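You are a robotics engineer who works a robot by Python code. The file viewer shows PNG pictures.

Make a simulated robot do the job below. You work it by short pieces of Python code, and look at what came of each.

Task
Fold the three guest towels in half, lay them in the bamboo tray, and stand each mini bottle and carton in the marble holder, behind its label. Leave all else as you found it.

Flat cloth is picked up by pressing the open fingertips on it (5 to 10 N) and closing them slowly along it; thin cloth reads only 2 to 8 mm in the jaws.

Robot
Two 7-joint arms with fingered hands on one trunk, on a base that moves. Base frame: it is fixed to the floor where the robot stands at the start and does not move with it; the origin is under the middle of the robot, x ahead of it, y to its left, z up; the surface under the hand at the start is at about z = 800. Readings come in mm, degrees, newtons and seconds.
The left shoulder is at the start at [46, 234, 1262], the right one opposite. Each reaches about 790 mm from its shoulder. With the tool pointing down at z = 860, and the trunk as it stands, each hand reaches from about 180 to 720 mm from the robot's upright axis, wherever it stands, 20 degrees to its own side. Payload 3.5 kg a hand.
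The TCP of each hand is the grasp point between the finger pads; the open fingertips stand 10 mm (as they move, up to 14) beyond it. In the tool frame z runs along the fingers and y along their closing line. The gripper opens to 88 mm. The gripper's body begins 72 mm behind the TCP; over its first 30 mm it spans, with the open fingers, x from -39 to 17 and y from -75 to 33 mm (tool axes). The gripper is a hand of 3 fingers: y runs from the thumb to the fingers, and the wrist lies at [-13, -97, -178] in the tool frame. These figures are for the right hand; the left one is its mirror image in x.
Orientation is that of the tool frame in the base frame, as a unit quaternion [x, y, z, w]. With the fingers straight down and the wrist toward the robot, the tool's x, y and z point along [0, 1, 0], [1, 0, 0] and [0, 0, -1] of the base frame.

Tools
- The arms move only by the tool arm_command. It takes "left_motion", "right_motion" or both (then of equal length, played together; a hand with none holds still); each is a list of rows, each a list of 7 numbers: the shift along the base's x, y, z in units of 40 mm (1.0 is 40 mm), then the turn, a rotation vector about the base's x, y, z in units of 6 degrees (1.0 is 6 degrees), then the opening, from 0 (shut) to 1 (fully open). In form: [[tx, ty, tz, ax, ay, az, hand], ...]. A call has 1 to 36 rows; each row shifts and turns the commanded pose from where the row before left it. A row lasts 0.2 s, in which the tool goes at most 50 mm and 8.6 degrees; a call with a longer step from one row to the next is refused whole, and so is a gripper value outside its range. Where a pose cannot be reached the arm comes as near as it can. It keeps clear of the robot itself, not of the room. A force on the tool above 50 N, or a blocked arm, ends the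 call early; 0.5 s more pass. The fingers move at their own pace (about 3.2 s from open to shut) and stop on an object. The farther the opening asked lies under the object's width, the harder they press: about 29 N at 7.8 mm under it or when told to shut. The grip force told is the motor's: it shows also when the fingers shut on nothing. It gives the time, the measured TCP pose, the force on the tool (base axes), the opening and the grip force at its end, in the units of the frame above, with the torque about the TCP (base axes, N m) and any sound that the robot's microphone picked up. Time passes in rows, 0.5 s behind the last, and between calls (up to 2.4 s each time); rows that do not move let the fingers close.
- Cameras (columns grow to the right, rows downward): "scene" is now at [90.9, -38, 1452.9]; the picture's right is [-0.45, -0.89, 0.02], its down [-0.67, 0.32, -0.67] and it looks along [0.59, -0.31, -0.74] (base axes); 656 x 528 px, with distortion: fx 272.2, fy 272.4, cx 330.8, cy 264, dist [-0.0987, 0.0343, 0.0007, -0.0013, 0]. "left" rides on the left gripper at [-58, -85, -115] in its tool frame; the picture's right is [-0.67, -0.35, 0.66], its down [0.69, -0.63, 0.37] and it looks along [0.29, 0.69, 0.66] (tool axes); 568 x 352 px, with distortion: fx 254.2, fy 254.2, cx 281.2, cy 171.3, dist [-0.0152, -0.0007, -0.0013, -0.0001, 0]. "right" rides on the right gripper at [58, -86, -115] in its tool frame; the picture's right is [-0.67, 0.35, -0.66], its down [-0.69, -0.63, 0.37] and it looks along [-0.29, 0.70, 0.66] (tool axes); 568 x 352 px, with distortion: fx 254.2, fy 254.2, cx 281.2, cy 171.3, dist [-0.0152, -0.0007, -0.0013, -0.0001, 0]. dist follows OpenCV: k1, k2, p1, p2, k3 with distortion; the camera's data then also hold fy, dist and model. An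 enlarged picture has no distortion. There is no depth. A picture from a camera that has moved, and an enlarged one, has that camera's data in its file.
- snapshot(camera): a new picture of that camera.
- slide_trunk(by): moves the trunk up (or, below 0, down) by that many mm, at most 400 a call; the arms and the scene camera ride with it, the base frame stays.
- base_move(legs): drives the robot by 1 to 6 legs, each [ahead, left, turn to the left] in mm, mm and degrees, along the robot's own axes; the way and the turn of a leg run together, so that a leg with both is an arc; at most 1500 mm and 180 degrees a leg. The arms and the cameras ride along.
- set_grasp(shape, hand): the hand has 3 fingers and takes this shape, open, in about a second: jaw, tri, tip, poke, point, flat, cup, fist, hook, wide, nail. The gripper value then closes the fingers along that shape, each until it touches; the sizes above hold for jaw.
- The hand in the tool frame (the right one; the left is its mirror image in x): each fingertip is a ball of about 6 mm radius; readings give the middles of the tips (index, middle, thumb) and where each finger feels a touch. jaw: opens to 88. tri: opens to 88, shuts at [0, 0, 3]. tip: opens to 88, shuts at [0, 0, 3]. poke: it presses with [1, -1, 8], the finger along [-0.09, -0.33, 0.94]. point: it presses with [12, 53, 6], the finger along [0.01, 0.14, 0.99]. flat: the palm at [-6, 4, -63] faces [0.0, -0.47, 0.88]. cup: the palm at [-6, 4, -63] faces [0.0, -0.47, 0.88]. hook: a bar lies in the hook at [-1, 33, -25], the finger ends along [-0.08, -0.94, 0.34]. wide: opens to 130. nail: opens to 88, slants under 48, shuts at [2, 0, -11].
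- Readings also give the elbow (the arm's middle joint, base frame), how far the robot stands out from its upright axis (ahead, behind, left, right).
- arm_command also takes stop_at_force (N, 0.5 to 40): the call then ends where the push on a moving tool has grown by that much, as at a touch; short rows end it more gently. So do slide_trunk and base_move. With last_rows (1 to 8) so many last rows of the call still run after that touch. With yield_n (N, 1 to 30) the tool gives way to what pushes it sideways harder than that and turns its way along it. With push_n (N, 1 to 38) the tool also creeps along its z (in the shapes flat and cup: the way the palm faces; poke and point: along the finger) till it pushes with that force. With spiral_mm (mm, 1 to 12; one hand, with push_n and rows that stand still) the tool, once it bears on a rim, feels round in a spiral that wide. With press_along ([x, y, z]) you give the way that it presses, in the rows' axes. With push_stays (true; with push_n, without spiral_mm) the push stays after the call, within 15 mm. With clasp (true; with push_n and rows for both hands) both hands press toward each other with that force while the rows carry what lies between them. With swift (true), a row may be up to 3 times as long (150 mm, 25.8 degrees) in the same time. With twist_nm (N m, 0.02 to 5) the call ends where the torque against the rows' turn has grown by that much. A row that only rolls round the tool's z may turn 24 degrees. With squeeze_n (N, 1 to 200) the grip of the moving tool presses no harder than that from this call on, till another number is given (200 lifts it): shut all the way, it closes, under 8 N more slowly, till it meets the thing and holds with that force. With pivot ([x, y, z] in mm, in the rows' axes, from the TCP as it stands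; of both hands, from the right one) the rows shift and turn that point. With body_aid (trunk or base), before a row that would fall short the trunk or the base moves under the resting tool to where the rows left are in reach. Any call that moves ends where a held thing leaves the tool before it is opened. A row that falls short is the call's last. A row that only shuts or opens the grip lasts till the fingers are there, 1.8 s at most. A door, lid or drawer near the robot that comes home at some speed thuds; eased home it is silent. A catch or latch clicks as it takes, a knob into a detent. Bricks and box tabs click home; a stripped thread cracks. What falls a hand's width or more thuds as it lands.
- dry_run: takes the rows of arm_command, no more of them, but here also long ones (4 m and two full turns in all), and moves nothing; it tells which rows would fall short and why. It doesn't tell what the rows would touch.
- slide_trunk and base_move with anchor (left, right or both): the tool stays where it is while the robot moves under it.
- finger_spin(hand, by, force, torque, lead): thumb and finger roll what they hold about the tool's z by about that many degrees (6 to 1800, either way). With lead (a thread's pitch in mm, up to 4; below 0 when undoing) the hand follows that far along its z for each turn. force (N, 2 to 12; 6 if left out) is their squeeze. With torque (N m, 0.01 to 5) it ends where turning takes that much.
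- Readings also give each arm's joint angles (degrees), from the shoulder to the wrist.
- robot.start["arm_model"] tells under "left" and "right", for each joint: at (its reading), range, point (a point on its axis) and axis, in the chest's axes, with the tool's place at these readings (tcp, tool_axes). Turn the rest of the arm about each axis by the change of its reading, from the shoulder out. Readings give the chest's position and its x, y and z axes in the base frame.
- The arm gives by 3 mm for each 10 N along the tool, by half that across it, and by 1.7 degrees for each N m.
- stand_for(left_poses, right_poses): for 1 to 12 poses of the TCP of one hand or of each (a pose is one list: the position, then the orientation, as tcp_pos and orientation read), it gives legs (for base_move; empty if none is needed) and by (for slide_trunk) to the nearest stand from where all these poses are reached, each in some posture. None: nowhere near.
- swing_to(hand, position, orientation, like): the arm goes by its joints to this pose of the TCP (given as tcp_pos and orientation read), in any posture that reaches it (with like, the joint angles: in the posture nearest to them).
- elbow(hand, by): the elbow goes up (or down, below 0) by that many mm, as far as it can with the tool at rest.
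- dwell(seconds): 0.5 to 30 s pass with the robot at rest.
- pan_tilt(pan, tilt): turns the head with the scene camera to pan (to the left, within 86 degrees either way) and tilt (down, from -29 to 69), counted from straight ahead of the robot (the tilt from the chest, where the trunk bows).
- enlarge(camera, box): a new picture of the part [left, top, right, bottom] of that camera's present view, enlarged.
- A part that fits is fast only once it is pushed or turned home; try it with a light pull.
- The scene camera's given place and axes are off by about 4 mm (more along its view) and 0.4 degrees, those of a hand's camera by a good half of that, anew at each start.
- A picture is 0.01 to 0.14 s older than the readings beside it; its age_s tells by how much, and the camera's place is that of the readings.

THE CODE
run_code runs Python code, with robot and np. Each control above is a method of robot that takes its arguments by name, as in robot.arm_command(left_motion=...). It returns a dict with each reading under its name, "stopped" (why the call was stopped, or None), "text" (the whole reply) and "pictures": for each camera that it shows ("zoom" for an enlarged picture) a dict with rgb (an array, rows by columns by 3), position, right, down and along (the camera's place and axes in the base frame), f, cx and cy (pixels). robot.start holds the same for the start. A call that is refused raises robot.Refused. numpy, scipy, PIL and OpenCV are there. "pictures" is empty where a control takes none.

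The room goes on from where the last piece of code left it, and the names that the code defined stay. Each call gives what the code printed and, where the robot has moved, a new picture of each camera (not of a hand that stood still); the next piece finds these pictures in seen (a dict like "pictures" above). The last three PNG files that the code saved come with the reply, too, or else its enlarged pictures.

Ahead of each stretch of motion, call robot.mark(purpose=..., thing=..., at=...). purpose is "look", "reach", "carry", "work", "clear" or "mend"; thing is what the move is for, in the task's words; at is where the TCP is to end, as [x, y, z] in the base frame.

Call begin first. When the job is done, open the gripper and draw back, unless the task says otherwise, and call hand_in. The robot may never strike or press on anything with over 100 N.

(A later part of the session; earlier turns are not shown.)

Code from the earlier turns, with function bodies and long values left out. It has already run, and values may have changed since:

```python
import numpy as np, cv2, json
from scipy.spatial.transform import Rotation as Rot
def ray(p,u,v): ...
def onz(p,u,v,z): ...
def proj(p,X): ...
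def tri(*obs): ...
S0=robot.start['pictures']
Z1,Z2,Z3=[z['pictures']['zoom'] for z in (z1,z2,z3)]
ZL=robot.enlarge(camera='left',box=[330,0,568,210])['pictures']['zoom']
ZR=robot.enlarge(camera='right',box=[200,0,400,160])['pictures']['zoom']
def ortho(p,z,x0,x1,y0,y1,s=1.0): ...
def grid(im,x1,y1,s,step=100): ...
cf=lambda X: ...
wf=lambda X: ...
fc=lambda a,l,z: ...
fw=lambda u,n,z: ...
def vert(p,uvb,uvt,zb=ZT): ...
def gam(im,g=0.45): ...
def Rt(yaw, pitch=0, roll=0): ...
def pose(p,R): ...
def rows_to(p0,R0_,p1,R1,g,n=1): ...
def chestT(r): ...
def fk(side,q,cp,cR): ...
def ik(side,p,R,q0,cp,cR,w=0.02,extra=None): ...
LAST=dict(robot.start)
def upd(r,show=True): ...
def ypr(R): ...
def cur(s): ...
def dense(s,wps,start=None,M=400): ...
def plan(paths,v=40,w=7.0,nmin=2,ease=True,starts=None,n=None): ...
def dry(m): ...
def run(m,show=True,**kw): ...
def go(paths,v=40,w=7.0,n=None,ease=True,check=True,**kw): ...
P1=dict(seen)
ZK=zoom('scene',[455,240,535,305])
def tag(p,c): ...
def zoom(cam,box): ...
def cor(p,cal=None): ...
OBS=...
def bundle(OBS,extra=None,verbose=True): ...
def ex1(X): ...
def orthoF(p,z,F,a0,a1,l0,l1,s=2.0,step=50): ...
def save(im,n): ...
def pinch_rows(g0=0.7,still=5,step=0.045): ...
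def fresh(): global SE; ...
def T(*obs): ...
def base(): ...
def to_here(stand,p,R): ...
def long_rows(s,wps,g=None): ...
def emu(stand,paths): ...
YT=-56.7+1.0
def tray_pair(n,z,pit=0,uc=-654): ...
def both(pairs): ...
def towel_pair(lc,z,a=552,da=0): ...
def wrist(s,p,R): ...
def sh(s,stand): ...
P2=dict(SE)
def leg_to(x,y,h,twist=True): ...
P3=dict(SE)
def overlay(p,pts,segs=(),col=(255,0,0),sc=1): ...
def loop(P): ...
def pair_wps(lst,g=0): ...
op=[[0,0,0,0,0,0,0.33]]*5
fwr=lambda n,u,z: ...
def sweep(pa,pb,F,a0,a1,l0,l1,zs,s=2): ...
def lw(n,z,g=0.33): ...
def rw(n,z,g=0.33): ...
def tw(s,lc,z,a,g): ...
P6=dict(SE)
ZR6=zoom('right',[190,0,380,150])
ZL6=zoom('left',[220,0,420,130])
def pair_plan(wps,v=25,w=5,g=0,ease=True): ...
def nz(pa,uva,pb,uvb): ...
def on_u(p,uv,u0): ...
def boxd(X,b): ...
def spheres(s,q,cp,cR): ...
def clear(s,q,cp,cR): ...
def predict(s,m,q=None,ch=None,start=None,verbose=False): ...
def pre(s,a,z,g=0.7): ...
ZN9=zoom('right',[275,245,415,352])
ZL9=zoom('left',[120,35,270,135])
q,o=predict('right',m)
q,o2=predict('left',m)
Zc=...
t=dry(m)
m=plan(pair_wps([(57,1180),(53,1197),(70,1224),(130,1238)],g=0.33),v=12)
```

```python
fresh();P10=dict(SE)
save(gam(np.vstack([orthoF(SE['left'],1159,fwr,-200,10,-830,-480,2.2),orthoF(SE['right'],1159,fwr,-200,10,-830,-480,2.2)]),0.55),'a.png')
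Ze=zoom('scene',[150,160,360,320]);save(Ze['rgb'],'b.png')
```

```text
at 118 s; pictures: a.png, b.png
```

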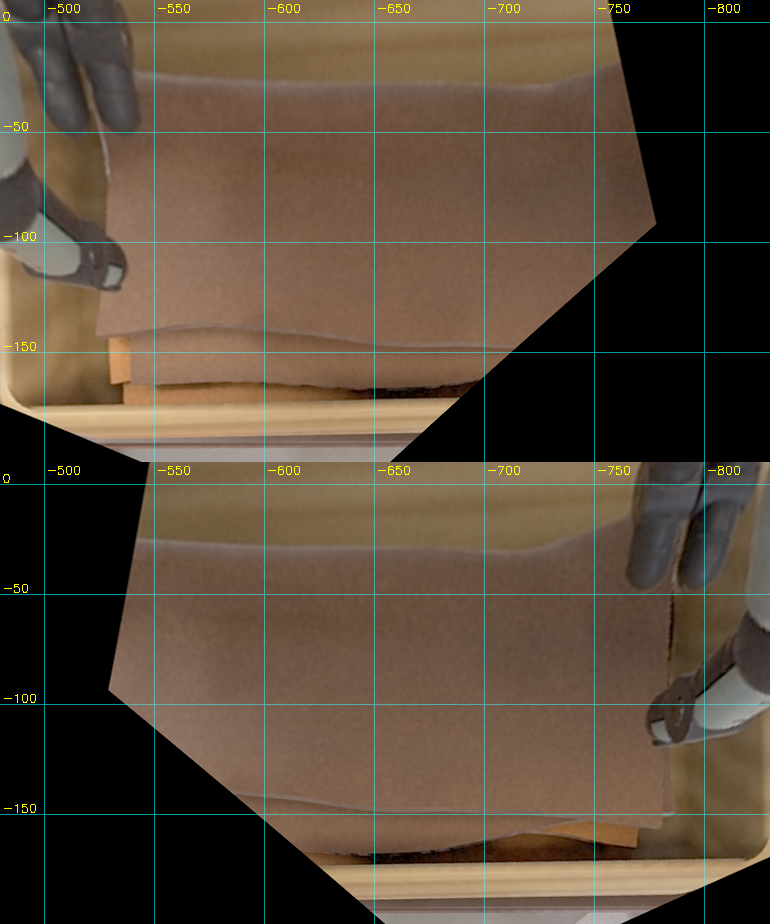

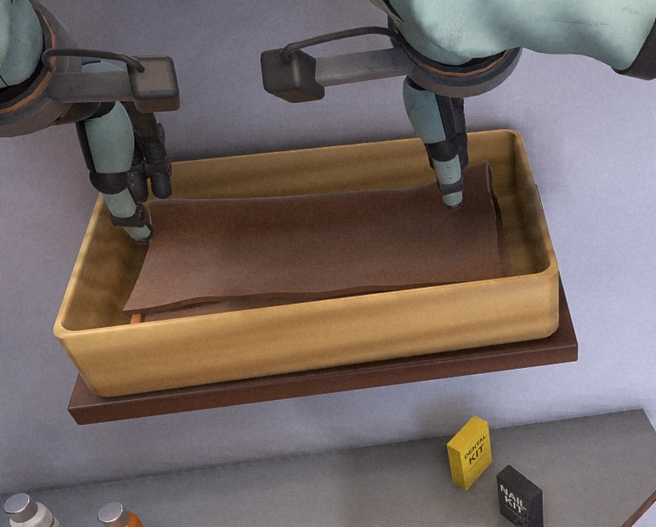

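```python
ZH=zoom('scene',[0,340,150,480]);ZBt=zoom('scene',[100,300,210,385]);ZK3=zoom('scene',[275,280,340,340])
save(ZH['rgb'],'a.png');save(ZBt['rgb'],'b.png');save(ZK3['rgb'],'c.png')
```

```text
at 118 s; pictures: a.png, b.png, c.png
```

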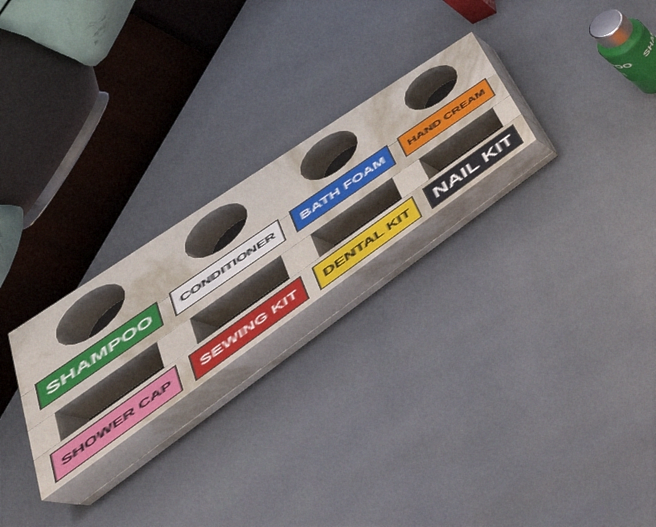

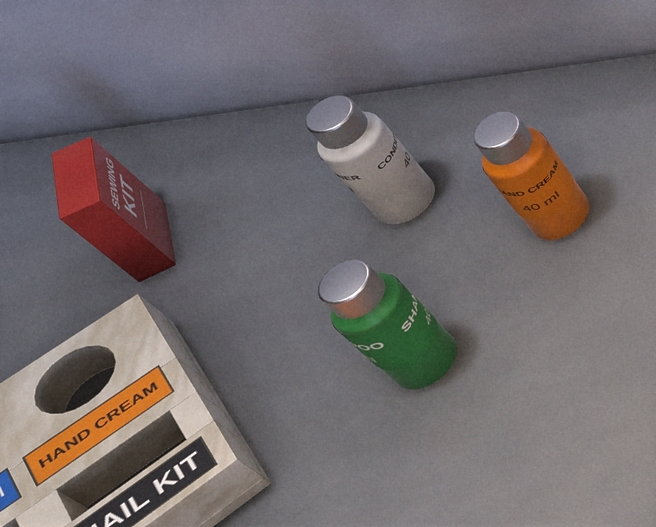

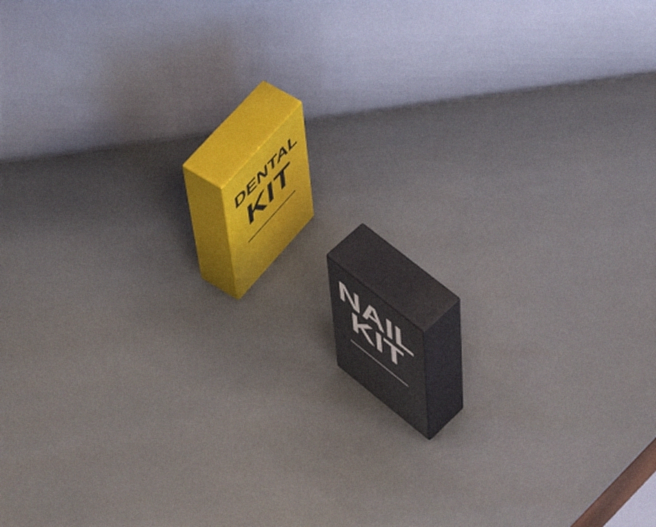

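```python
HT=835.8
ims=[orthoF(p,HT,fc,695,835,-140,155,4,step=20) for p in (Z1,ZL,ZH)]
for i,im in enumerate(ims): save(im,'h%d.png'%i)
```

```text
at 118 s; pictures: h0.png, h1.png, h2.png
```

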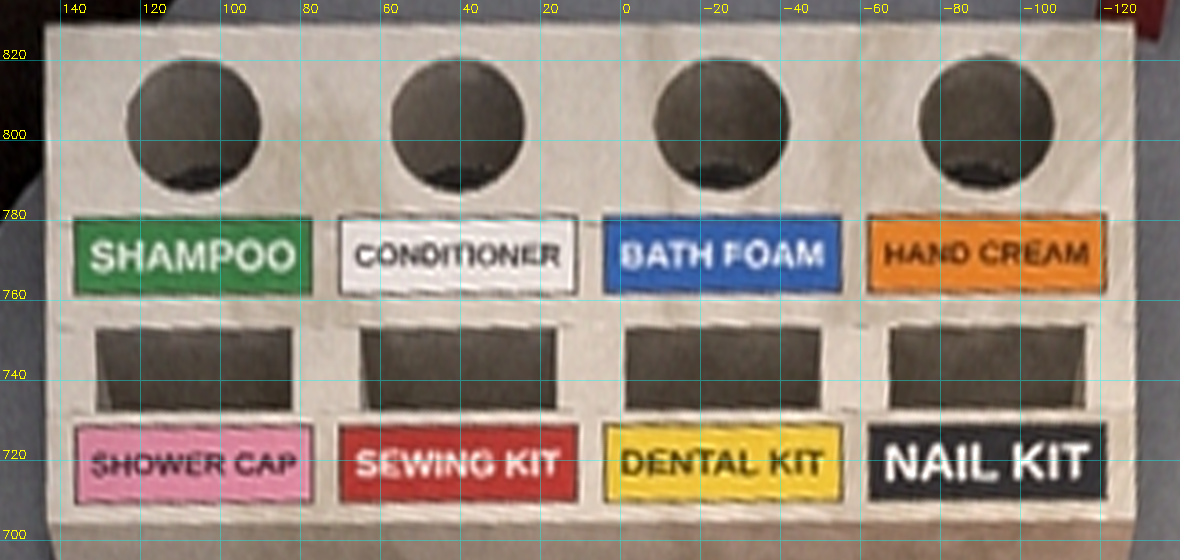

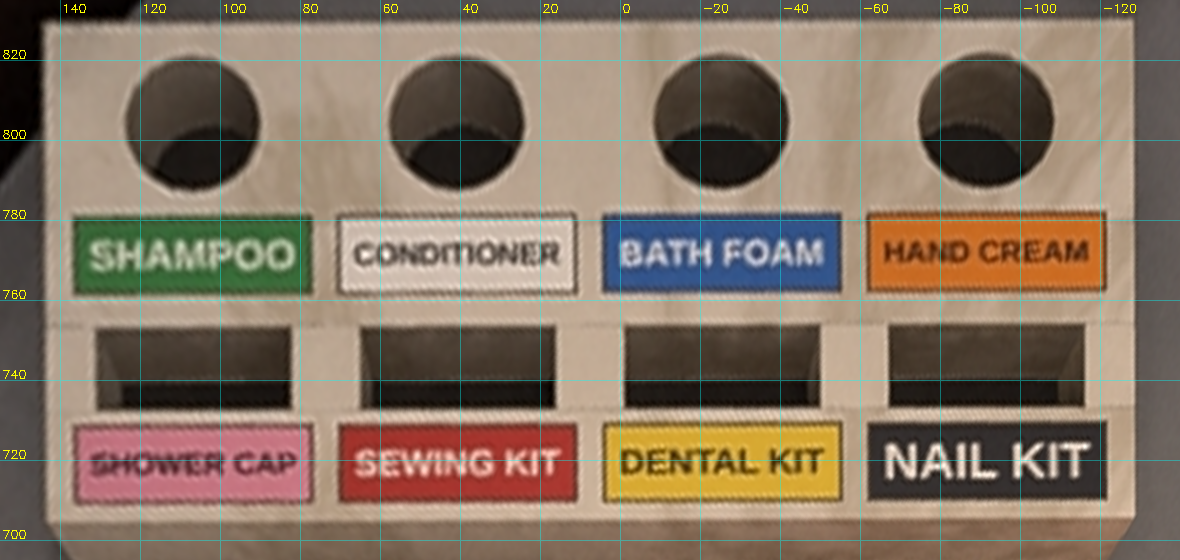

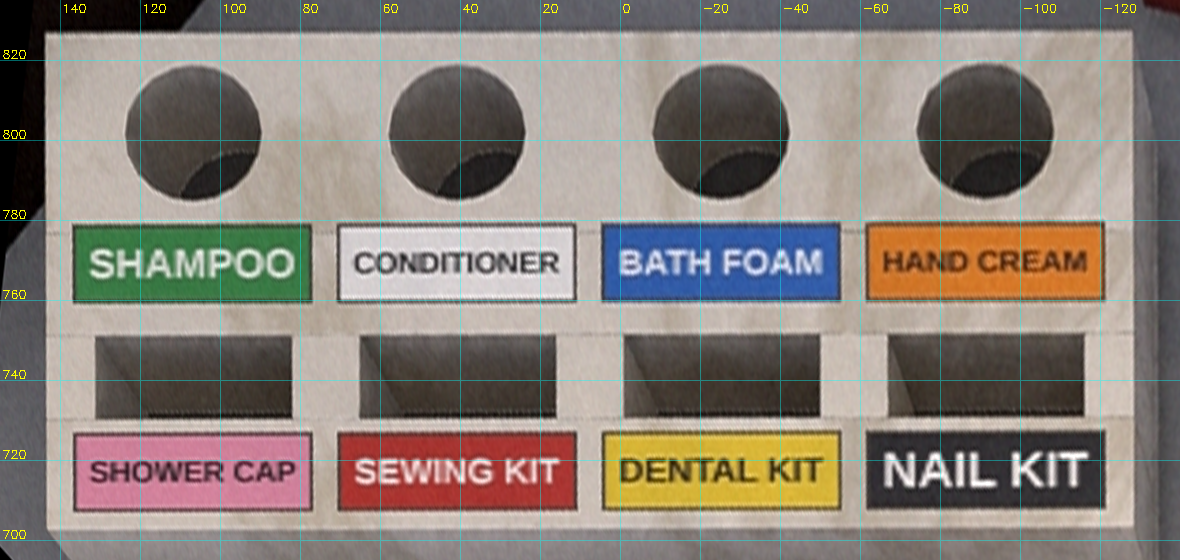

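```python
OBS['hBL']+=[(ZH,9,334)];OBS['hBR']+=[(ZH,472,31),(ZBt,138,294),(ZR6,253,95),(ZL6,206,112)]
OBS['hFL']+=[(ZH,42,499)];OBS['hFR']+=[(ZH,533,137),(ZR6,157,166),(ZL6,319,195)]
OBS['hole1']+=[(ZH,90.5,314.5)];OBS['hole2']+=[(ZH,216,230.5)];OBS['hole3']+=[(ZH,328.5,155.5)];OBS['hole4']+=[(ZH,430.5,87.5),(ZBt,75,379.5),(ZR6,192,51),(ZL6,176,182)]
OBS['hFRb']=[(ZH,556,156),(ZBt,270,484),(ZR6,125,201),(ZL6,355,239),(ZR,201,204)]
OBS['yelTFL']+=[(ZK3,222,187)];OBS['yelTFR']+=[(ZK3,302,100)];OBS['yelTBL']+=[(ZK3,183,165)];OBS['yelBFL']+=[(ZK3,238,298)]
OBS['yelTBR']=[(ZK,330,138),(ZK3,264,81)]
OBS['blkTBL']=[(ZK,341,278),(ZK3,327,254)]
OBS['blkTBR']=[(ZK,382,274),(ZK3,362,223),(ZN9,446,87)]
OBS['blkTFL']=[(ZK,411,374),(ZK3,424,333),(ZN9,385,266)]
OBS['blkTFR']=[(ZK,452,369),(ZK3,460,298),(ZN9,438,317)]
OBS['blkBFL']=[(ZK3,429,439),(ZN9,110,252)]
OBS['greenTop']=[(Z1,486,256),(ZBt,344,282),(ZR6,349,221)]
OBS['whiteTop']=[(Z1,499,184),(ZBt,330,114),(ZR6,430,198),(ZL9,160,126)]
OBS['orangeTop']=[(Z1,576,230),(ZBt,496,130),(ZL9,245,78)]
OBS['redTFL']=[(Z1,367,171),(ZBt,60,218),(ZR6,309,32)]
OBS['redTFR']=[(Z1,385,171),(ZBt,100,201),(ZR6,323,58)]
OBS['redTBR']=[(Z1,387,145),(ZBt,91,137),(ZR6,352,55)]
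OBS['redTBL']=[(Z1,370,145),(ZBt,52,151),(ZR6,338,32)]
OBS['redBFR']=[(Z1,383,225),(ZBt,175,265),(ZR6,254,129)]
def ex2(X):
    e=[]
    for ks,sg in [(('hBL','hBR','hFR','hFL','hole1','hole2','hole3','hole4'),0.3),(('creamBR','creamBL','orangeBL','orangeBR'),0.7),(('hFLb','hFRb','yelBFL','blkBFL','redBFR'),0.4),(('greenTop','whiteTop','orangeTop','blueTop'),0.4),([k for k in X if k[:4] in ('yelT','blkT','redT')],0.4)]:
        z=np.array([X[k][2] for k in ks]);e+=list((z-z.mean())/sg)
    return e
XB=bundle(OBS,ex2)
```

```text
scene [-3.69, 0.1, -5.34, -0.21, -0.17, -0.19]
left [-1.46, 1.1, 3.15, -0.03, -0.21, 0.03]
right [-0.03, 1.2, 0.29, 0.1, 0.09, -0.04]
creamBR [ 642.5 -198.3  807.3] [672.3  13.5 807.3] [0.9, 1.2, 1.5, 1.1, 0.8]
creamBL [725.2  37.5 807.6] [676.8 263.3 807.6] [0.2, 1.0, 0.7]
orangeBL [ 641.3 -218.3  807.7] [677.4  -5.9 807.7] [0.9, 1.0, 2.1, 0.6]
orangeBR [ 558.3 -453.2  807.7] [ 672.4 -255.   807.7] [1.1, 1.3]
hBL [ 830.5 -122.   836.5] [826.9 144.9 836.5] [1.5, 0.1, 1.3, 1.4, 0.4]
hBR [ 745.8 -380.2  836.5] [ 827.4 -126.8  836.5] [1.0, 0.7, 0.4, 0.5, 0.3, 0.3, 0.6]
hFR [ 629.  -341.6  836.5] [ 704.5 -126.8  836.5] [1.6, 0.2, 1.0, 3.5, 2.0, 2.3]
hFL [713.6 -83.7 836.4] [703.8 144.6 836.4] [1.0, 1.0, 1.1, 1.8, 0.5]
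hFLb [714.9 -83.5 805.3] [705.  145.3 805.3] [1.6, 1.3, 2.2, 1.8]
hole1 [ 795.7 -148.9  836.5] [802.2 108.5 836.5] [0.7, 0.4, 1.7, 0.7, 0.3]
hole2 [ 775.1 -211.6  836.5] [802.3  42.5 836.5] [0.6, 0.5, 0.6, 0.8, 0.0]
hole3 [ 754.8 -274.1  836.5] [802.7 -23.3 836.5] [0.3, 0.3, 0.5, 0.3]
hole4 [ 733.9 -337.1  836.6] [802.6 -89.6 836.6] [0.6, 0.3, 0.2, 0.5, 0.2, 1.6, 1.8]
shelfFL [ 486.9 -481.4 1132.2] [ 613.5 -304.1 1132.2] [1.6, 1.1]
shelfFLb [ 488.3 -482.4 1115.3] [ 615.  -304.6 1115.3] [1.1, 0.8]
yelTFL [ 352.2 -708.6  872.3] [ 556.9 -562.2  872.3] [2.6, 1.7, 1.4]
yelTFR [ 343.9 -753.7  872.4] [ 563.1 -607.6  872.4] [1.2, 0.6, 0.7]
yelTBL [ 369.3 -712.1  872.5] [ 574.2 -560.1  872.5] [1.3, 0.2, 1.1]
yelBFL [ 351.2 -707.7  805.1] [ 555.6 -561.6  805.1] [0.5, 0.7, 1.1]
blueTop [596.9 114.4 891.8] [530.8 296.1 891.8] [0.6, 0.8]
hFRb [ 628.8 -341.   805.2] [ 704.1 -126.3  805.2] [2.0, 0.2, 1.8, 1.6, 1.6]
yelTBR [ 360.6 -756.1  872.4] [ 579.8 -604.6  872.4] [0.3, 0.4]
blkTBL [ 306.1 -698.8  872.5] [ 510.1 -567.4  872.5] [0.2, 0.2]
blkTBR [ 300.9 -715.   872.5] [ 510.2 -584.4  872.5] [0.3, 0.5, 1.2]
blkTFL [ 263.  -684.5  872.5] [ 464.6 -567.3  872.5] [1.8, 2.0, 4.1]
blkTFR [ 257.7 -700.9  872.5] [ 464.7 -584.5  872.5] [0.5, 0.5, 1.3]
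blkBFL [ 263.3 -683.   805.1] [ 464.4 -565.8  805.1] [2.0, 1.8]
greenTop [ 608.9 -417.5  891.8] [ 709.2 -205.1  891.8] [0.7, 0.7, 0.7]
whiteTop [ 691.1 -481.9  891.7] [ 807.5 -240.5  891.7] [0.4, 0.5, 0.5, 0.7]
orangeTop [ 605.2 -509.   891.7] [ 734.4 -293.2  891.7] [0.9, 0.5, 1.7]
redTFL [ 783.6 -388.8  872.5] [ 866.1 -123.   872.5] [0.2, 0.3, 0.6]
redTFR [ 774.  -403.4  872.4] [ 861.5 -140.   872.4] [1.9, 0.4, 1.0]
redTBR [ 813.  -426.9  872.4] [ 905.9 -150.   872.4] [0.9, 0.7, 0.2]
redTBL [ 823.1 -412.6  872.4] [ 911.  -133.3  872.4] [1.7, 1.3, 0.9]
redBFR [ 772.9 -402.8  805.2] [ 860.3 -139.8  805.2] [1.9, 0.2, 1.0]
at 118 s; pictures: none, as the robot has not moved
```

```python
def RCt(rel,roll=0,pitch=0): return Rt(-18.3+rel,pitch,roll)
print('lean check (hand up-axis in counter frame):',cf(RCt(0,-25).apply([0,0,-1])))
paths={'left':[(fw(-520,200,1236),Rt(-50),0.5),(fc(660,-135,1215),RCt(-12.8),0.75)],'right':[(fw(-800,175,1240),Rt(YT),0.33),(fw(-935,205,1238),Rt(YT),0.33)]}
m=plan(paths,v=32);t=dry(m);print(len(m['left_motion']),t[:300])
for s in paths:
    q,o=predict(s,m);print(s,q,min(x[0] for x in o),o[-1])
if t.startswith('every'):
    robot.mark(purpose='reach',thing='sewing kit carton',at=list(map(float,fc(886,-136.6,857))))
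    r=run(m)
    r=upd(robot.slide_trunk(by=-200));print(r['chest position'],r['chest axes'],r['trunk travel left (down, up)'],r['stands out'],r['head pan, tilt'])
    r=upd(robot.pan_tilt(pan=27,tilt=36),False)
```

```text
lean check (hand up-axis in counter frame): [0.  0.4 0.9]
11 every row is in reach
left fingertips at the last pose, as now bent (base frame): [[599.0, -350.0, 1212.0], [607.0, -338.0, 1212.0], [566.0, -324.0, 1212.0]]
right fingertips at the last pose, as now bent (base frame): [[120.0, -731.0, 1236.0], [108.0, -739.0, 1236.0], [92.0, -699.0, 1236.0]]
left [  47.    58.4  -20.6  114.6   93.5 -123.8   94.4] (94, 'body', 'tray') ((175, 'upper', 'lwall'), np.float64(0.0), array([ 497.,  -25., 1251.]))
right [  38.3   95.2  -18.3  137.8  104.8 -102.1  104.4] (94, 'body', 'tray') ((154, 'body', 'tray'), np.float64(0.0), array([-240., -700., 1377.]))
t 120.4 stopped: None
  left [584.1, -334.6, 1214.9] ypr [-31.3   0.2   0.1] F [0.9, -0.8, 0.5] gap 67.7 grip 0.0 elbow [493.0, -28.0, 1241.0] q [45.4, 56.4, -18.1, 114.9, 92.9, -126.0, 93.8]
  right [103.4, -715.6, 1239.4] ypr [-55.4   0.1  -0. ] F [-2.2, 2.4, -0.4] gap 29.2 grip 0.1 elbow [-239.0, -703.0, 1368.0] q [36.3, 93.4, -15.6, 138.0, 105.2, -104.6, 105.1]
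    left joints allow a turn about the tool's z of : [120.0, -50.0]
    right joints allow a turn about the tool's z of : [40.0, -110.0]
t 123.4 stopped: None
  left [583.6, -334.3, 1017.0] ypr [-31.2   0.1   0.1] F [1.3, 1.0, 1.5] gap 67.7 grip 0.0 elbow [524.0, 10.0, 1148.0] q [65.6, 85.3, -39.0, 126.8, 97.7, -100.7, 98.7]
  right [111.5, -721.8, 1020.9] ypr [-55.4  -2.8  -0.5] F [-1.2, 0.9, -0.5] gap 29.2 grip 0.2 elbow [-226.9, -674.0, 1266.0] q [37.3, 120.6, -16.4, 143.8, 103.4, -74.6, 98.5]
    the right hand was carried 10.0 mm aside : 
[49.7, -252.0, 1123.0] [[0.7507, -0.6374, -0.1738], [0.6472, 0.7623, 0.0001], [0.1324, -0.1126, 0.9848]] [-198.0, 257.0] [540.0, 260.0, 570.0, 580.0] [-26.5, 45.5]
at 125 s; pictures: scene, right, left
```

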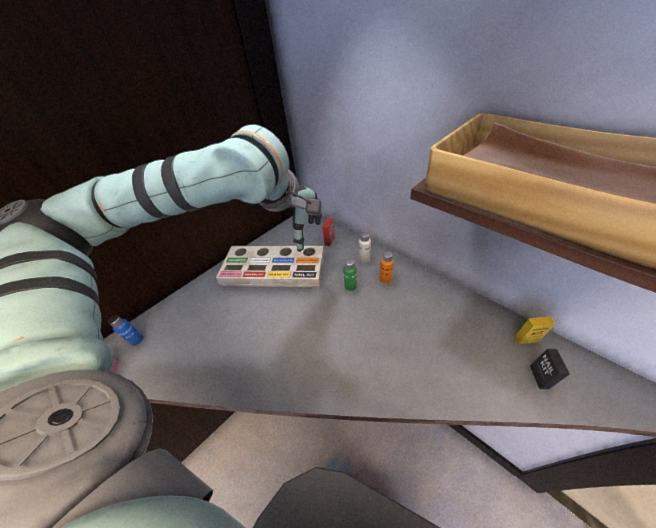

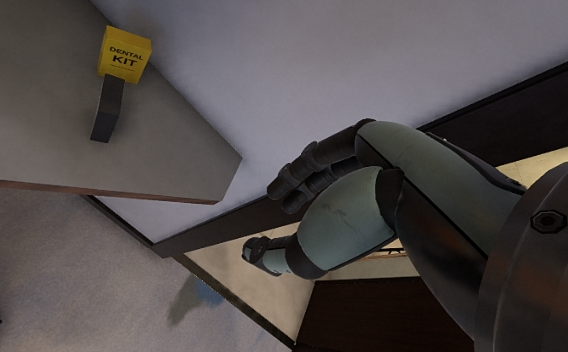

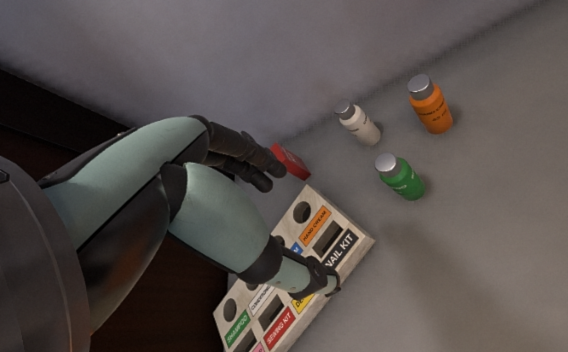

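```python
fresh();P11=dict(SE)
ZS11=zoom('scene',[210,200,410,310]);ZL11=zoom('left',[230,60,470,290]);ZR11=zoom('right',[60,10,190,150])
save(ZS11['rgb'],'a.png');save(gam(ZL11['rgb'],0.7),'b.png');save(gam(ZR11['rgb'],0.7),'c.png')
def ldry(wps):
    t=robot.dry_run(left_motion=long_rows('left',wps))['text'];return '\n'.join(l for l in t.split('\n') if 'fingertips' not in l)
SL={1:108.5,2:42.5,3:-23.4,4:-89.5}
red=[(fc(886,-136.6,935),RCt(-12.8)),(fc(886,-136.6,857),RCt(-12.8)),(fc(886,-136.6,925),RCt(-12.8)),(fc(742,SL[2],905),RCt(-90)),(fc(742,SL[2],863),RCt(-90)),(fc(742,SL[2],930),RCt(-90))]
blk=[(fc(560,-350,960),RCt(-90)),(fc(487,-560,910),RCt(-90)),(fc(487,-576,857),RCt(-90)),(fc(500,-450,900),RCt(-70)),(fc(742,SL[4],905),RCt(0)),(fc(742,SL[4],863),RCt(0)),(fc(742,SL[4],930),RCt(0))]
yel=[(fc(560,-400,930),RCt(0,-25)),(fc(568,-570,900),RCt(7.5,-25)),(fc(568,-583,857),RCt(7.5,-25)),(fc(560,-450,900),RCt(5,-25)),(fc(742,SL[3],960),RCt(0,-25)),(fc(742,SL[3],863),RCt(0,-25)),(fc(742,SL[3],930),RCt(0,-25))]
pnk=[(fc(600,150,960),RCt(45)),(fc(452,305,930),RCt(90)),(fc(452,305,857),RCt(90)),(fc(452,305,960),RCt(90)),(fc(742,SL[1],930),RCt(0)),(fc(742,SL[1],863),RCt(0))]
print(ldry(red));print(ldry(red+blk));print(ldry(red[3:]+yel));print(ldry(red[3:]+pnk))
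```

```text
every row is in reach
every row is in reach
every row is in reach
every row is in reach
at 125 s; pictures: scene, a.png, b.png, c.png
```

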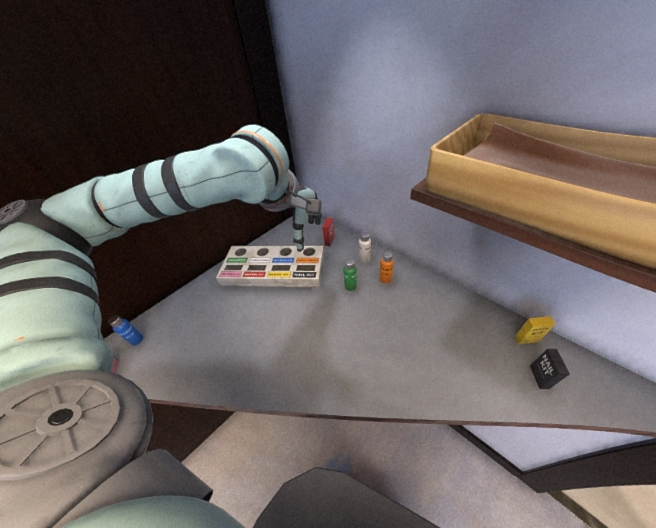

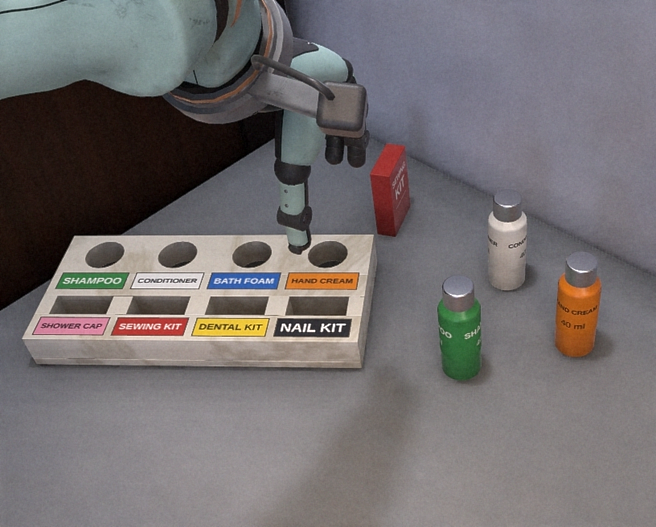

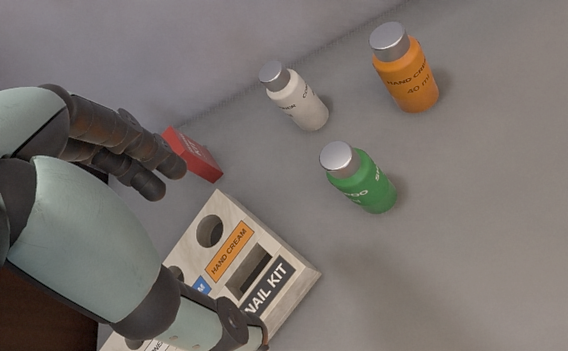

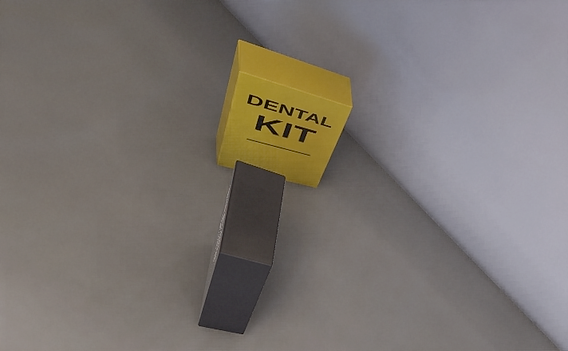

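```python
OBS['hBL']+=[(ZS11,75,236)];OBS['hBR']+=[(ZS11,375,234),(ZL11,218,188)];OBS['hFL']+=[(ZS11,23,339)];OBS['hFR']+=[(ZS11,361,341),(ZL11,311,266)]
OBS['hFRb']+=[(ZS11,362,367),(ZL11,323,274)];OBS['hFLb']+=[(ZS11,35,364)]
OBS['hole1']+=[(ZS11,105,254.5)];OBS['hole2']+=[(ZS11,177.5,254.5)];OBS['hole3']+=[(ZS11,252,254.5)];OBS['hole4']+=[(ZS11,328,254),(ZL11,209.5,231)]
OBS['greenTop']+=[(ZS11,458,286),(ZL11,335.5,155.5)];OBS['whiteTop']+=[(ZS11,507,199),(ZL11,270,72)];OBS['orangeTop']+=[(ZS11,582,261),(ZL11,386.5,35.5)]
OBS['redBFR']+=[(ZS11,396,235),(ZL11,224,173)];OBS['redTFL']+=[(ZS11,371,175)];OBS['redTFR']+=[(ZS11,391,177)];OBS['redTBR']+=[(ZS11,405,146),(ZL11,171,127)]
OBS['yelTBL']+=[(ZR11,239,40)];OBS['yelTBR']+=[(ZR11,350,78)];OBS['yelTFL']+=[(ZR11,239,71)];OBS['yelTFR']+=[(ZR11,353,108)]
OBS['blkTBL']+=[(ZR11,236,161)];OBS['blkTBR']+=[(ZR11,285,176)];OBS['blkTFL']+=[(ZR11,219,253)];OBS['blkTFR']+=[(ZR11,271,266)];OBS['blkBFL']+=[(ZR11,198,326)]
XB=bundle(OBS,ex2)
def cen(ks): return np.mean([cf(XB[k]) for k in ks],0)
RED=cen(['redTFL','redTFR','redTBL','redTBR']);print(RED)
RR=RCt(-12.8)
tgt=fc(RED[0],RED[1],922)-RR.apply([1.5,1.5,0])
robot.mark(purpose='reach',thing='sewing kit carton',at=list(map(float,tgt-[0,0,65])))
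r=go({'left':[(fc(800,-136,965),RR,0.75),(tgt,RR,0.75)]},v=30)
```

```text
scene [-4.48, 0.25, -4.75, -0.22, -0.09, -0.17]
left [-1.73, 1.43, 3.16, 0.07, -0.13, 0.12]
right [0.22, 1.67, 1.02, 0.07, 0.1, -0.02]
creamBR [ 642.5 -199.   806.7] [672.5  12.8 806.7] [1.2, 1.3, 1.8, 0.8, 0.6]
creamBL [725.5  37.1 807.1] [677.2 263.  807.1] [0.4, 0.9, 1.0]
orangeBL [ 641.3 -218.9  807.1] [677.6  -6.5 807.1] [0.7, 1.3, 2.5, 0.3]
orangeBR [ 558.3 -454.   807.2] [ 672.6 -255.7  807.2] [0.9, 1.2]
hBL [ 830.7 -123.   835.8] [827.4 144.  835.8] [1.5, 0.2, 1.6, 1.3, 0.5, 0.2]
hBR [ 745.8 -381.2  835.8] [ 827.8 -127.7  835.8] [0.8, 0.5, 0.5, 0.3, 0.7, 0.2, 0.3, 0.8, 1.1]
hFR [ 628.8 -342.6  835.7] [ 704.6 -127.8  835.7] [1.9, 0.7, 1.4, 4.0, 1.4, 1.5, 2.8, 5.8]
hFL [713.8 -84.5 835.7] [704.3 143.9 835.7] [0.8, 0.8, 1.8, 1.6, 0.7, 0.9]
hFLb [714.3 -83.6 805.1] [704.4 144.9 805.1] [1.9, 2.1, 2.1, 1.5, 1.5]
hole1 [ 795.9 -149.8  835.8] [802.7 107.6 835.8] [0.9, 0.7, 1.8, 0.6, 0.4, 0.2]
hole2 [ 775.2 -212.5  835.8] [802.7  41.7 835.8] [0.4, 0.4, 0.6, 0.5, 0.2, 0.2]
hole3 [ 754.8 -275.   835.8] [803.  -24.1 835.8] [0.0, 0.2, 0.7, 0.2, 0.5]
hole4 [ 734.  -337.9  835.9] [803.  -90.4 835.9] [0.3, 0.3, 0.5, 0.6, 0.3, 1.5, 1.6, 0.1, 0.5]
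shelfFL [ 487.  -482.1 1131.6] [ 613.7 -304.8 1131.6] [2.5, 1.4]
shelfFLb [ 488.4 -483.  1114.7] [ 615.3 -305.3 1114.7] [1.9, 1.2]
yelTFL [ 351.7 -708.1  872.7] [ 556.2 -561.8  872.7] [2.2, 1.8, 2.3, 0.4]
yelTFR [ 343.3 -753.3  872.7] [ 562.4 -607.4  872.7] [1.2, 0.4, 1.2, 0.2]
yelTBL [ 368.6 -711.5  872.8] [ 573.4 -559.8  872.8] [1.2, 0.2, 0.9, 0.5]
yelBFL [ 350.9 -707.9  804.9] [ 555.4 -561.9  804.9] [0.8, 0.5, 1.1]
blueTop [596.7 113.9 891.9] [530.7 295.5 891.9] [0.9, 1.5]
hFRb [ 628.5 -341.8  805. ] [ 704.  -127.2  805. ] [2.2, 0.4, 1.8, 1.0, 1.7, 0.9, 1.7]
yelTBR [ 360.2 -755.9  872.7] [ 579.3 -604.5  872.7] [0.7, 0.8, 1.1]
blkTBL [ 305.5 -698.   872.8] [ 509.2 -566.8  872.8] [0.5, 1.3, 1.1]
blkTBR [ 300.5 -714.6  872.8] [ 509.6 -584.1  872.8] [0.7, 0.3, 0.9, 0.4]
blkTFL [ 262.6 -683.7  872.9] [ 464.  -566.7  872.9] [2.3, 0.7, 5.8, 0.7]
blkTFR [ 257.3 -700.3  872.7] [ 464.2 -584.1  872.7] [0.9, 1.1, 2.2, 0.7]
blkBFL [ 262.8 -683.4  804.8] [ 464.1 -566.3  804.8] [1.1, 3.1, 1.4]
greenTop [ 608.2 -418.   891.9] [ 708.7 -205.8  891.9] [0.2, 0.5, 0.4, 0.3, 0.7]
whiteTop [ 690.2 -482.4  891.7] [ 806.8 -241.3  891.7] [0.9, 0.6, 0.2, 0.6, 1.0, 0.4]
orangeTop [ 604.4 -509.6  891.8] [ 733.8 -294.1  891.8] [0.2, 0.7, 2.4, 0.9, 1.8]
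redTFL [ 782.2 -389.4  872.7] [ 864.9 -124.1  872.7] [0.5, 0.2, 0.3, 1.2]
redTFR [ 772.8 -404.2  872.6] [ 860.7 -141.1  872.6] [1.7, 0.5, 1.5, 1.5]
redTBR [ 811.5 -427.4  872.6] [ 904.6 -151.   872.6] [1.4, 0.7, 0.3, 0.2, 1.0]
redTBL [ 821.7 -413.2  872.6] [ 909.9 -134.3  872.6] [2.0, 1.6, 0.9]
redBFR [ 772.8 -404.   805. ] [ 860.5 -140.9  805. ] [1.3, 1.0, 1.4, 1.1, 1.0]
[ 885.  -137.6  872.6]
t 128.1 stopped: None
  left [794.9, -409.6, 921.6] ypr [-31.2  -0.1   0.1] F [0.4, 0.3, -0.4] gap 67.7 grip 0.0 elbow [545.0, -120.0, 1067.0] q [69.1, 55.7, -41.7, 64.7, 76.6, -77.1, 51.6]
  right [111.9, -722.7, 1018.8] ypr [-55.4  -2.9  -0.5] F [-0.3, 2.7, -0.1] gap 29.2 grip 0.1 elbow [-227.0, -674.0, 1266.0] q [37.3, 120.6, -16.8, 143.9, 102.9, -74.3, 98.5]
    left joints allow a turn about the tool's z of : [50.0, -70.0]
at 128 s; pictures: scene, left
```

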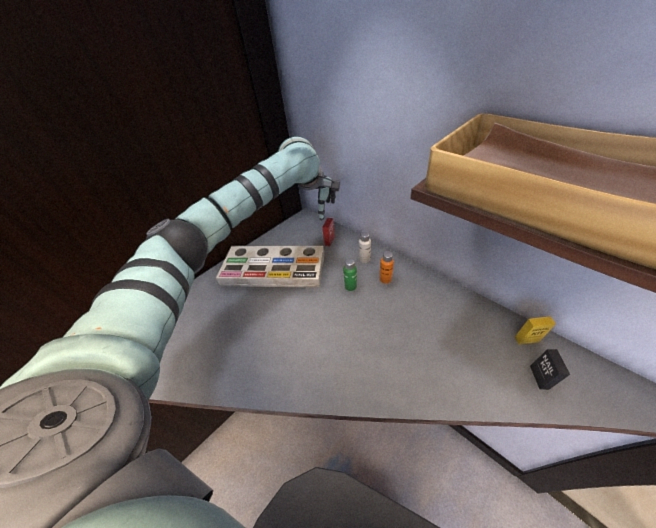

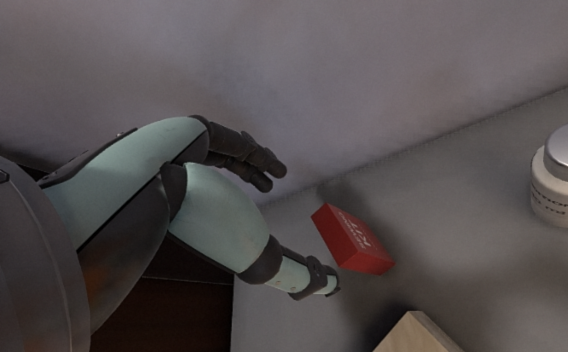

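```python
fresh()
CW,CT,CH=45.5,17.3,67.6
def carton(c,R):
    # c: centre of the top face; R: x along width, y along thickness, z up
    return np.array([c+R.apply([sx*CW/2,sy*CT/2,-h]) for h in (0,CH) for sx,sy in ((-1,-1),(1,-1),(1,1),(-1,1))])
def cedges(V): return loop(V[:4])+loop(V[4:])+[(V[i],V[i+4]) for i in range(4)]
def tips(s='left'):
    p,R=cur(s);return [p+R.apply(t) for t in LAST[s+'_fingertips']]
def ball(im,p,X,r=6,col=(0,255,0)):
    q=cor(p);c=proj(q,X);d=(X-q['position'])@q['along'];cv2.circle(im,tuple(int(round(v*16)) for v in c),int(q['f']*r/d*16),col,1,cv2.LINE_AA,4);return im
Rz=lambda d: Rot.from_euler('z',d,degrees=True)
Vr=carton(fc(*RED),Rz(-18.3-12.8))
Za=zoom('left',[240,140,420,300]);im=overlay(Za,[],cedges(Vr),col=(0,255,255))
for X in tips(): ball(im,Za,X)
save(cv2.resize(gam(im,0.7),None,fx=1.7,fy=1.7,interpolation=cv2.INTER_CUBIC),'a.png')
Zb=zoom('scene',[295,165,375,255]);im=overlay(Zb,[],cedges(Vr),col=(0,255,255))
for X in tips(): ball(im,Zb,X)
save(im,'b.png')
```

```text
at 128 s; pictures: a.png, b.png
```

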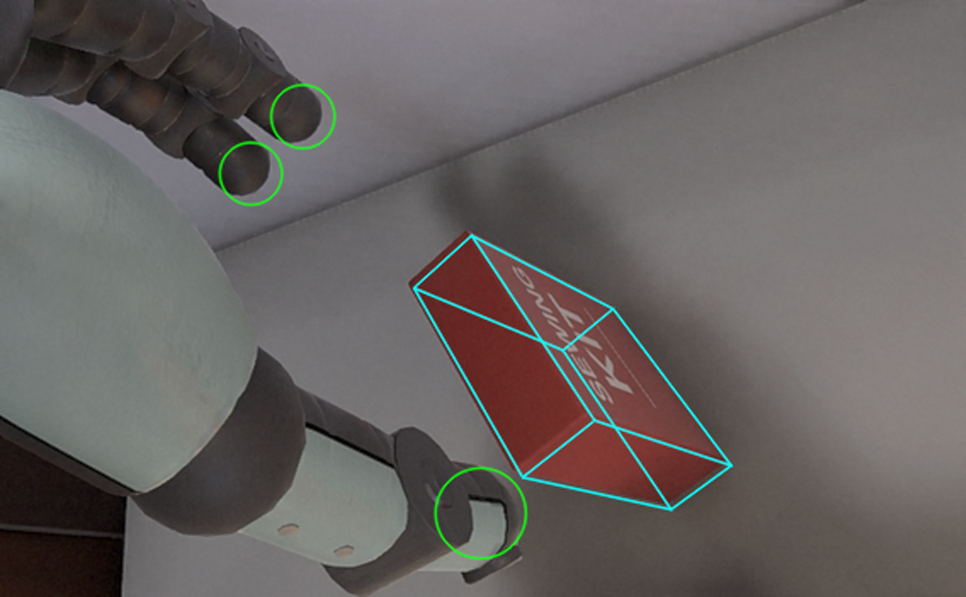

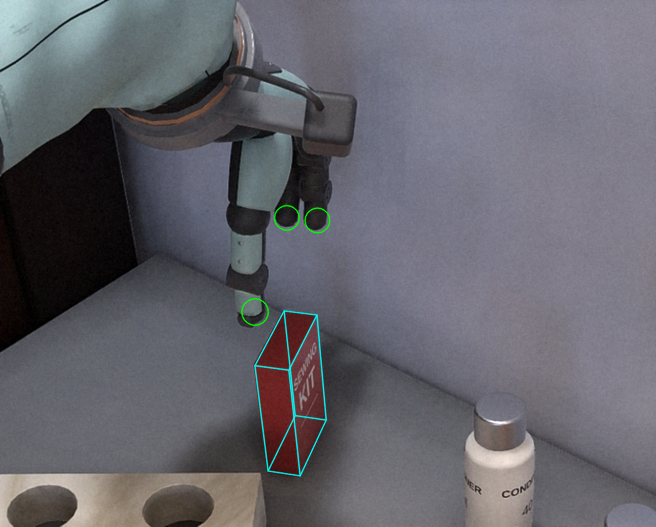

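```python
def shut(sq,n=3):
    r=run({'left_motion':[[0,0,0,0,0,0,0.0]]*n},show=False,squeeze_n=sq);showl(r);return r
def showl(r):
    p,R=cur('left');print('t',r['t'],'stop',r['stopped'],'| tcp(c)',cf(p),'ypr',ypr(R)+[18.3,0,0],'F(c)',cf(np.array(r['left_wrist_force'])),'gap',r['left_finger_gap'],'grip',r['left_grip_force'],'tips',r['left_fingertips'],'elbow',r['left_elbow'],r['left_joint angles'])
    for k,v in r.items():
        if k not in robot.start and 'allow a turn' not in k: print('   ',k,':',v)
def gol(wps,**kw):
    r=go({'left':wps},show=False,**kw);showl(r);return r
r=gol([(tgt-[0,0,65],RR,0.72)],v=18)
r=shut(6)
```

```text
t 129.6 stop None | tcp(c) [ 883.3 -138.9  857.1] ypr [-12.9   0.4  -0.2] F(c) [0.9 0.1 1.2] gap 64.9 grip 0.1 tips [[-5.3, 37.3, 1.8], [9.6, 37.8, 3.5], [0.2, -38.2, 3.4]] elbow [538.0, -121.0, 1037.0] [63.9, 52.5, -42.7, 62.1, 70.2, -67.8, 49.5]
t 131.6 stop None | tcp(c) [ 883.2 -139.   857.2] ypr [-12.9   0.4  -0.2] F(c) [0.8 0.2 1.3] gap 40.1 grip 5.9 tips [[-5.1, 23.0, 3.0], [9.5, 23.4, 2.8], [-0.2, -30.1, 1.9]] elbow [538.0, -121.0, 1037.0] [63.9, 52.5, -42.7, 62.1, 70.2, -67.8, 49.5]
    left_mean force : [0.89, -0.14, 1.35]
    left_touch : [[-5.7, 18.9, 3.4], [9.5, 19.4, 3.2], [0.4, -27.8, 2.3]]
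    right_mean force : [-0.32, 2.67, -0.12]
at 132 s; pictures: scene, left
```

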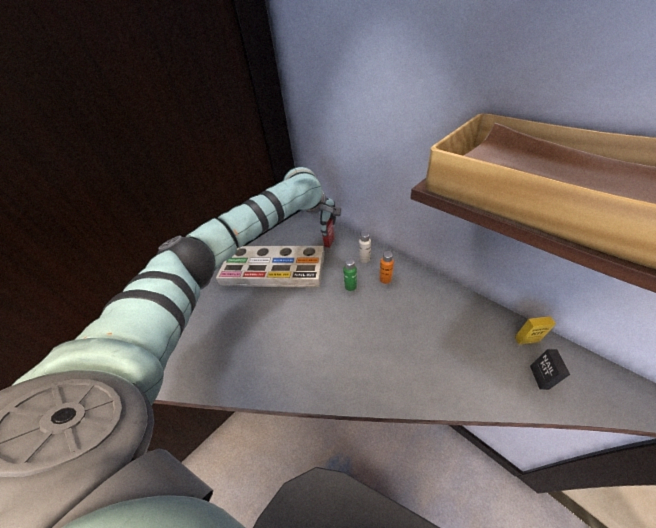

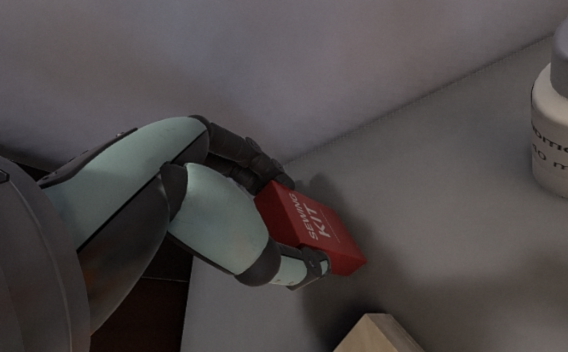

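```python
SL={1:107.6,2:41.6,3:-24.3,4:-90.3};AS=742.5;AH=802.8
RP=RCt(-90)
off=np.array([1.5,-4.3,0])
hov=fc(AS,SL[2],900)-RP.apply(off)
p0=cur('left')[0]
m=plan({'left':[(p0+[0,0,45],RR,0),(fc(835,-85,925),RCt(-38),0),(fc(755,25,918),RCt(-84),0),(hov,RP,0)]},v=24,w=6)
t=dry(m);q,o=predict('left',m);print(t[:30],min(x[0] for x in o),o[-1],q)
if t.startswith('every') and min(x[0][0] for x in o)>15:
    robot.mark(purpose='carry',thing='sewing kit carton to its slot in the marble holder',at=list(map(float,hov-[0,0,37])))
    r=run(m,show=False);showl(r)
```

```text
every row is in reach
left fin (3, 'wrist', 'lwall') ((3, 'wrist', 'lwall'), np.float64(0.0), array([ 509.,   33., 1056.])) [  36.8   74.7  -14.6   69.8  141.5 -102.1  -41.1]
at 132 s; pictures: scene
```

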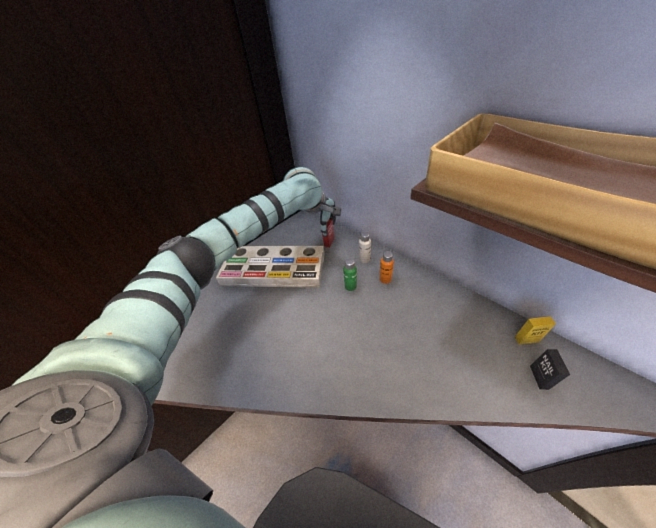

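```python
fresh()
fl=lambda z,n,u: fw(u,n,z)
ims=[]
for p in (S0['scene'],P11['scene'],P3['scene'],P2['scene']):
    ims.append(gam(orthoF(p,0,fl,750,1450,-50,1050,0.55,step=100),0.4))
save(np.vstack([np.hstack(ims[:2]),np.hstack(ims[2:])]),'a.png')
ims=[gam(orthoF(p,0,fl,750,1250,-50,650,0.85,step=100),0.4) for p in (S0['left'],P1['left'],P2['left'],P6['left'])]
save(np.vstack([np.hstack(ims[:2]),np.hstack(ims[2:])]),'b.png')
for p in (S0['scene'],P11['scene'],P3['scene'],S0['left'],P1['left'],P2['left'],P6['left']): print(wf(cor(p)['position']))
```

```text
[-571.4  784.  1456.2]
[-647.5  507.3 1332.6]
[-742.7  570.8 1542.3]
[-315.9  482.8 1259.6]
[-214.3  594.5 1028.8]
[-334.   683.6 1426.2]
[-416.6  441.6 1019.2]
at 132 s; pictures: a.png, b.png
```

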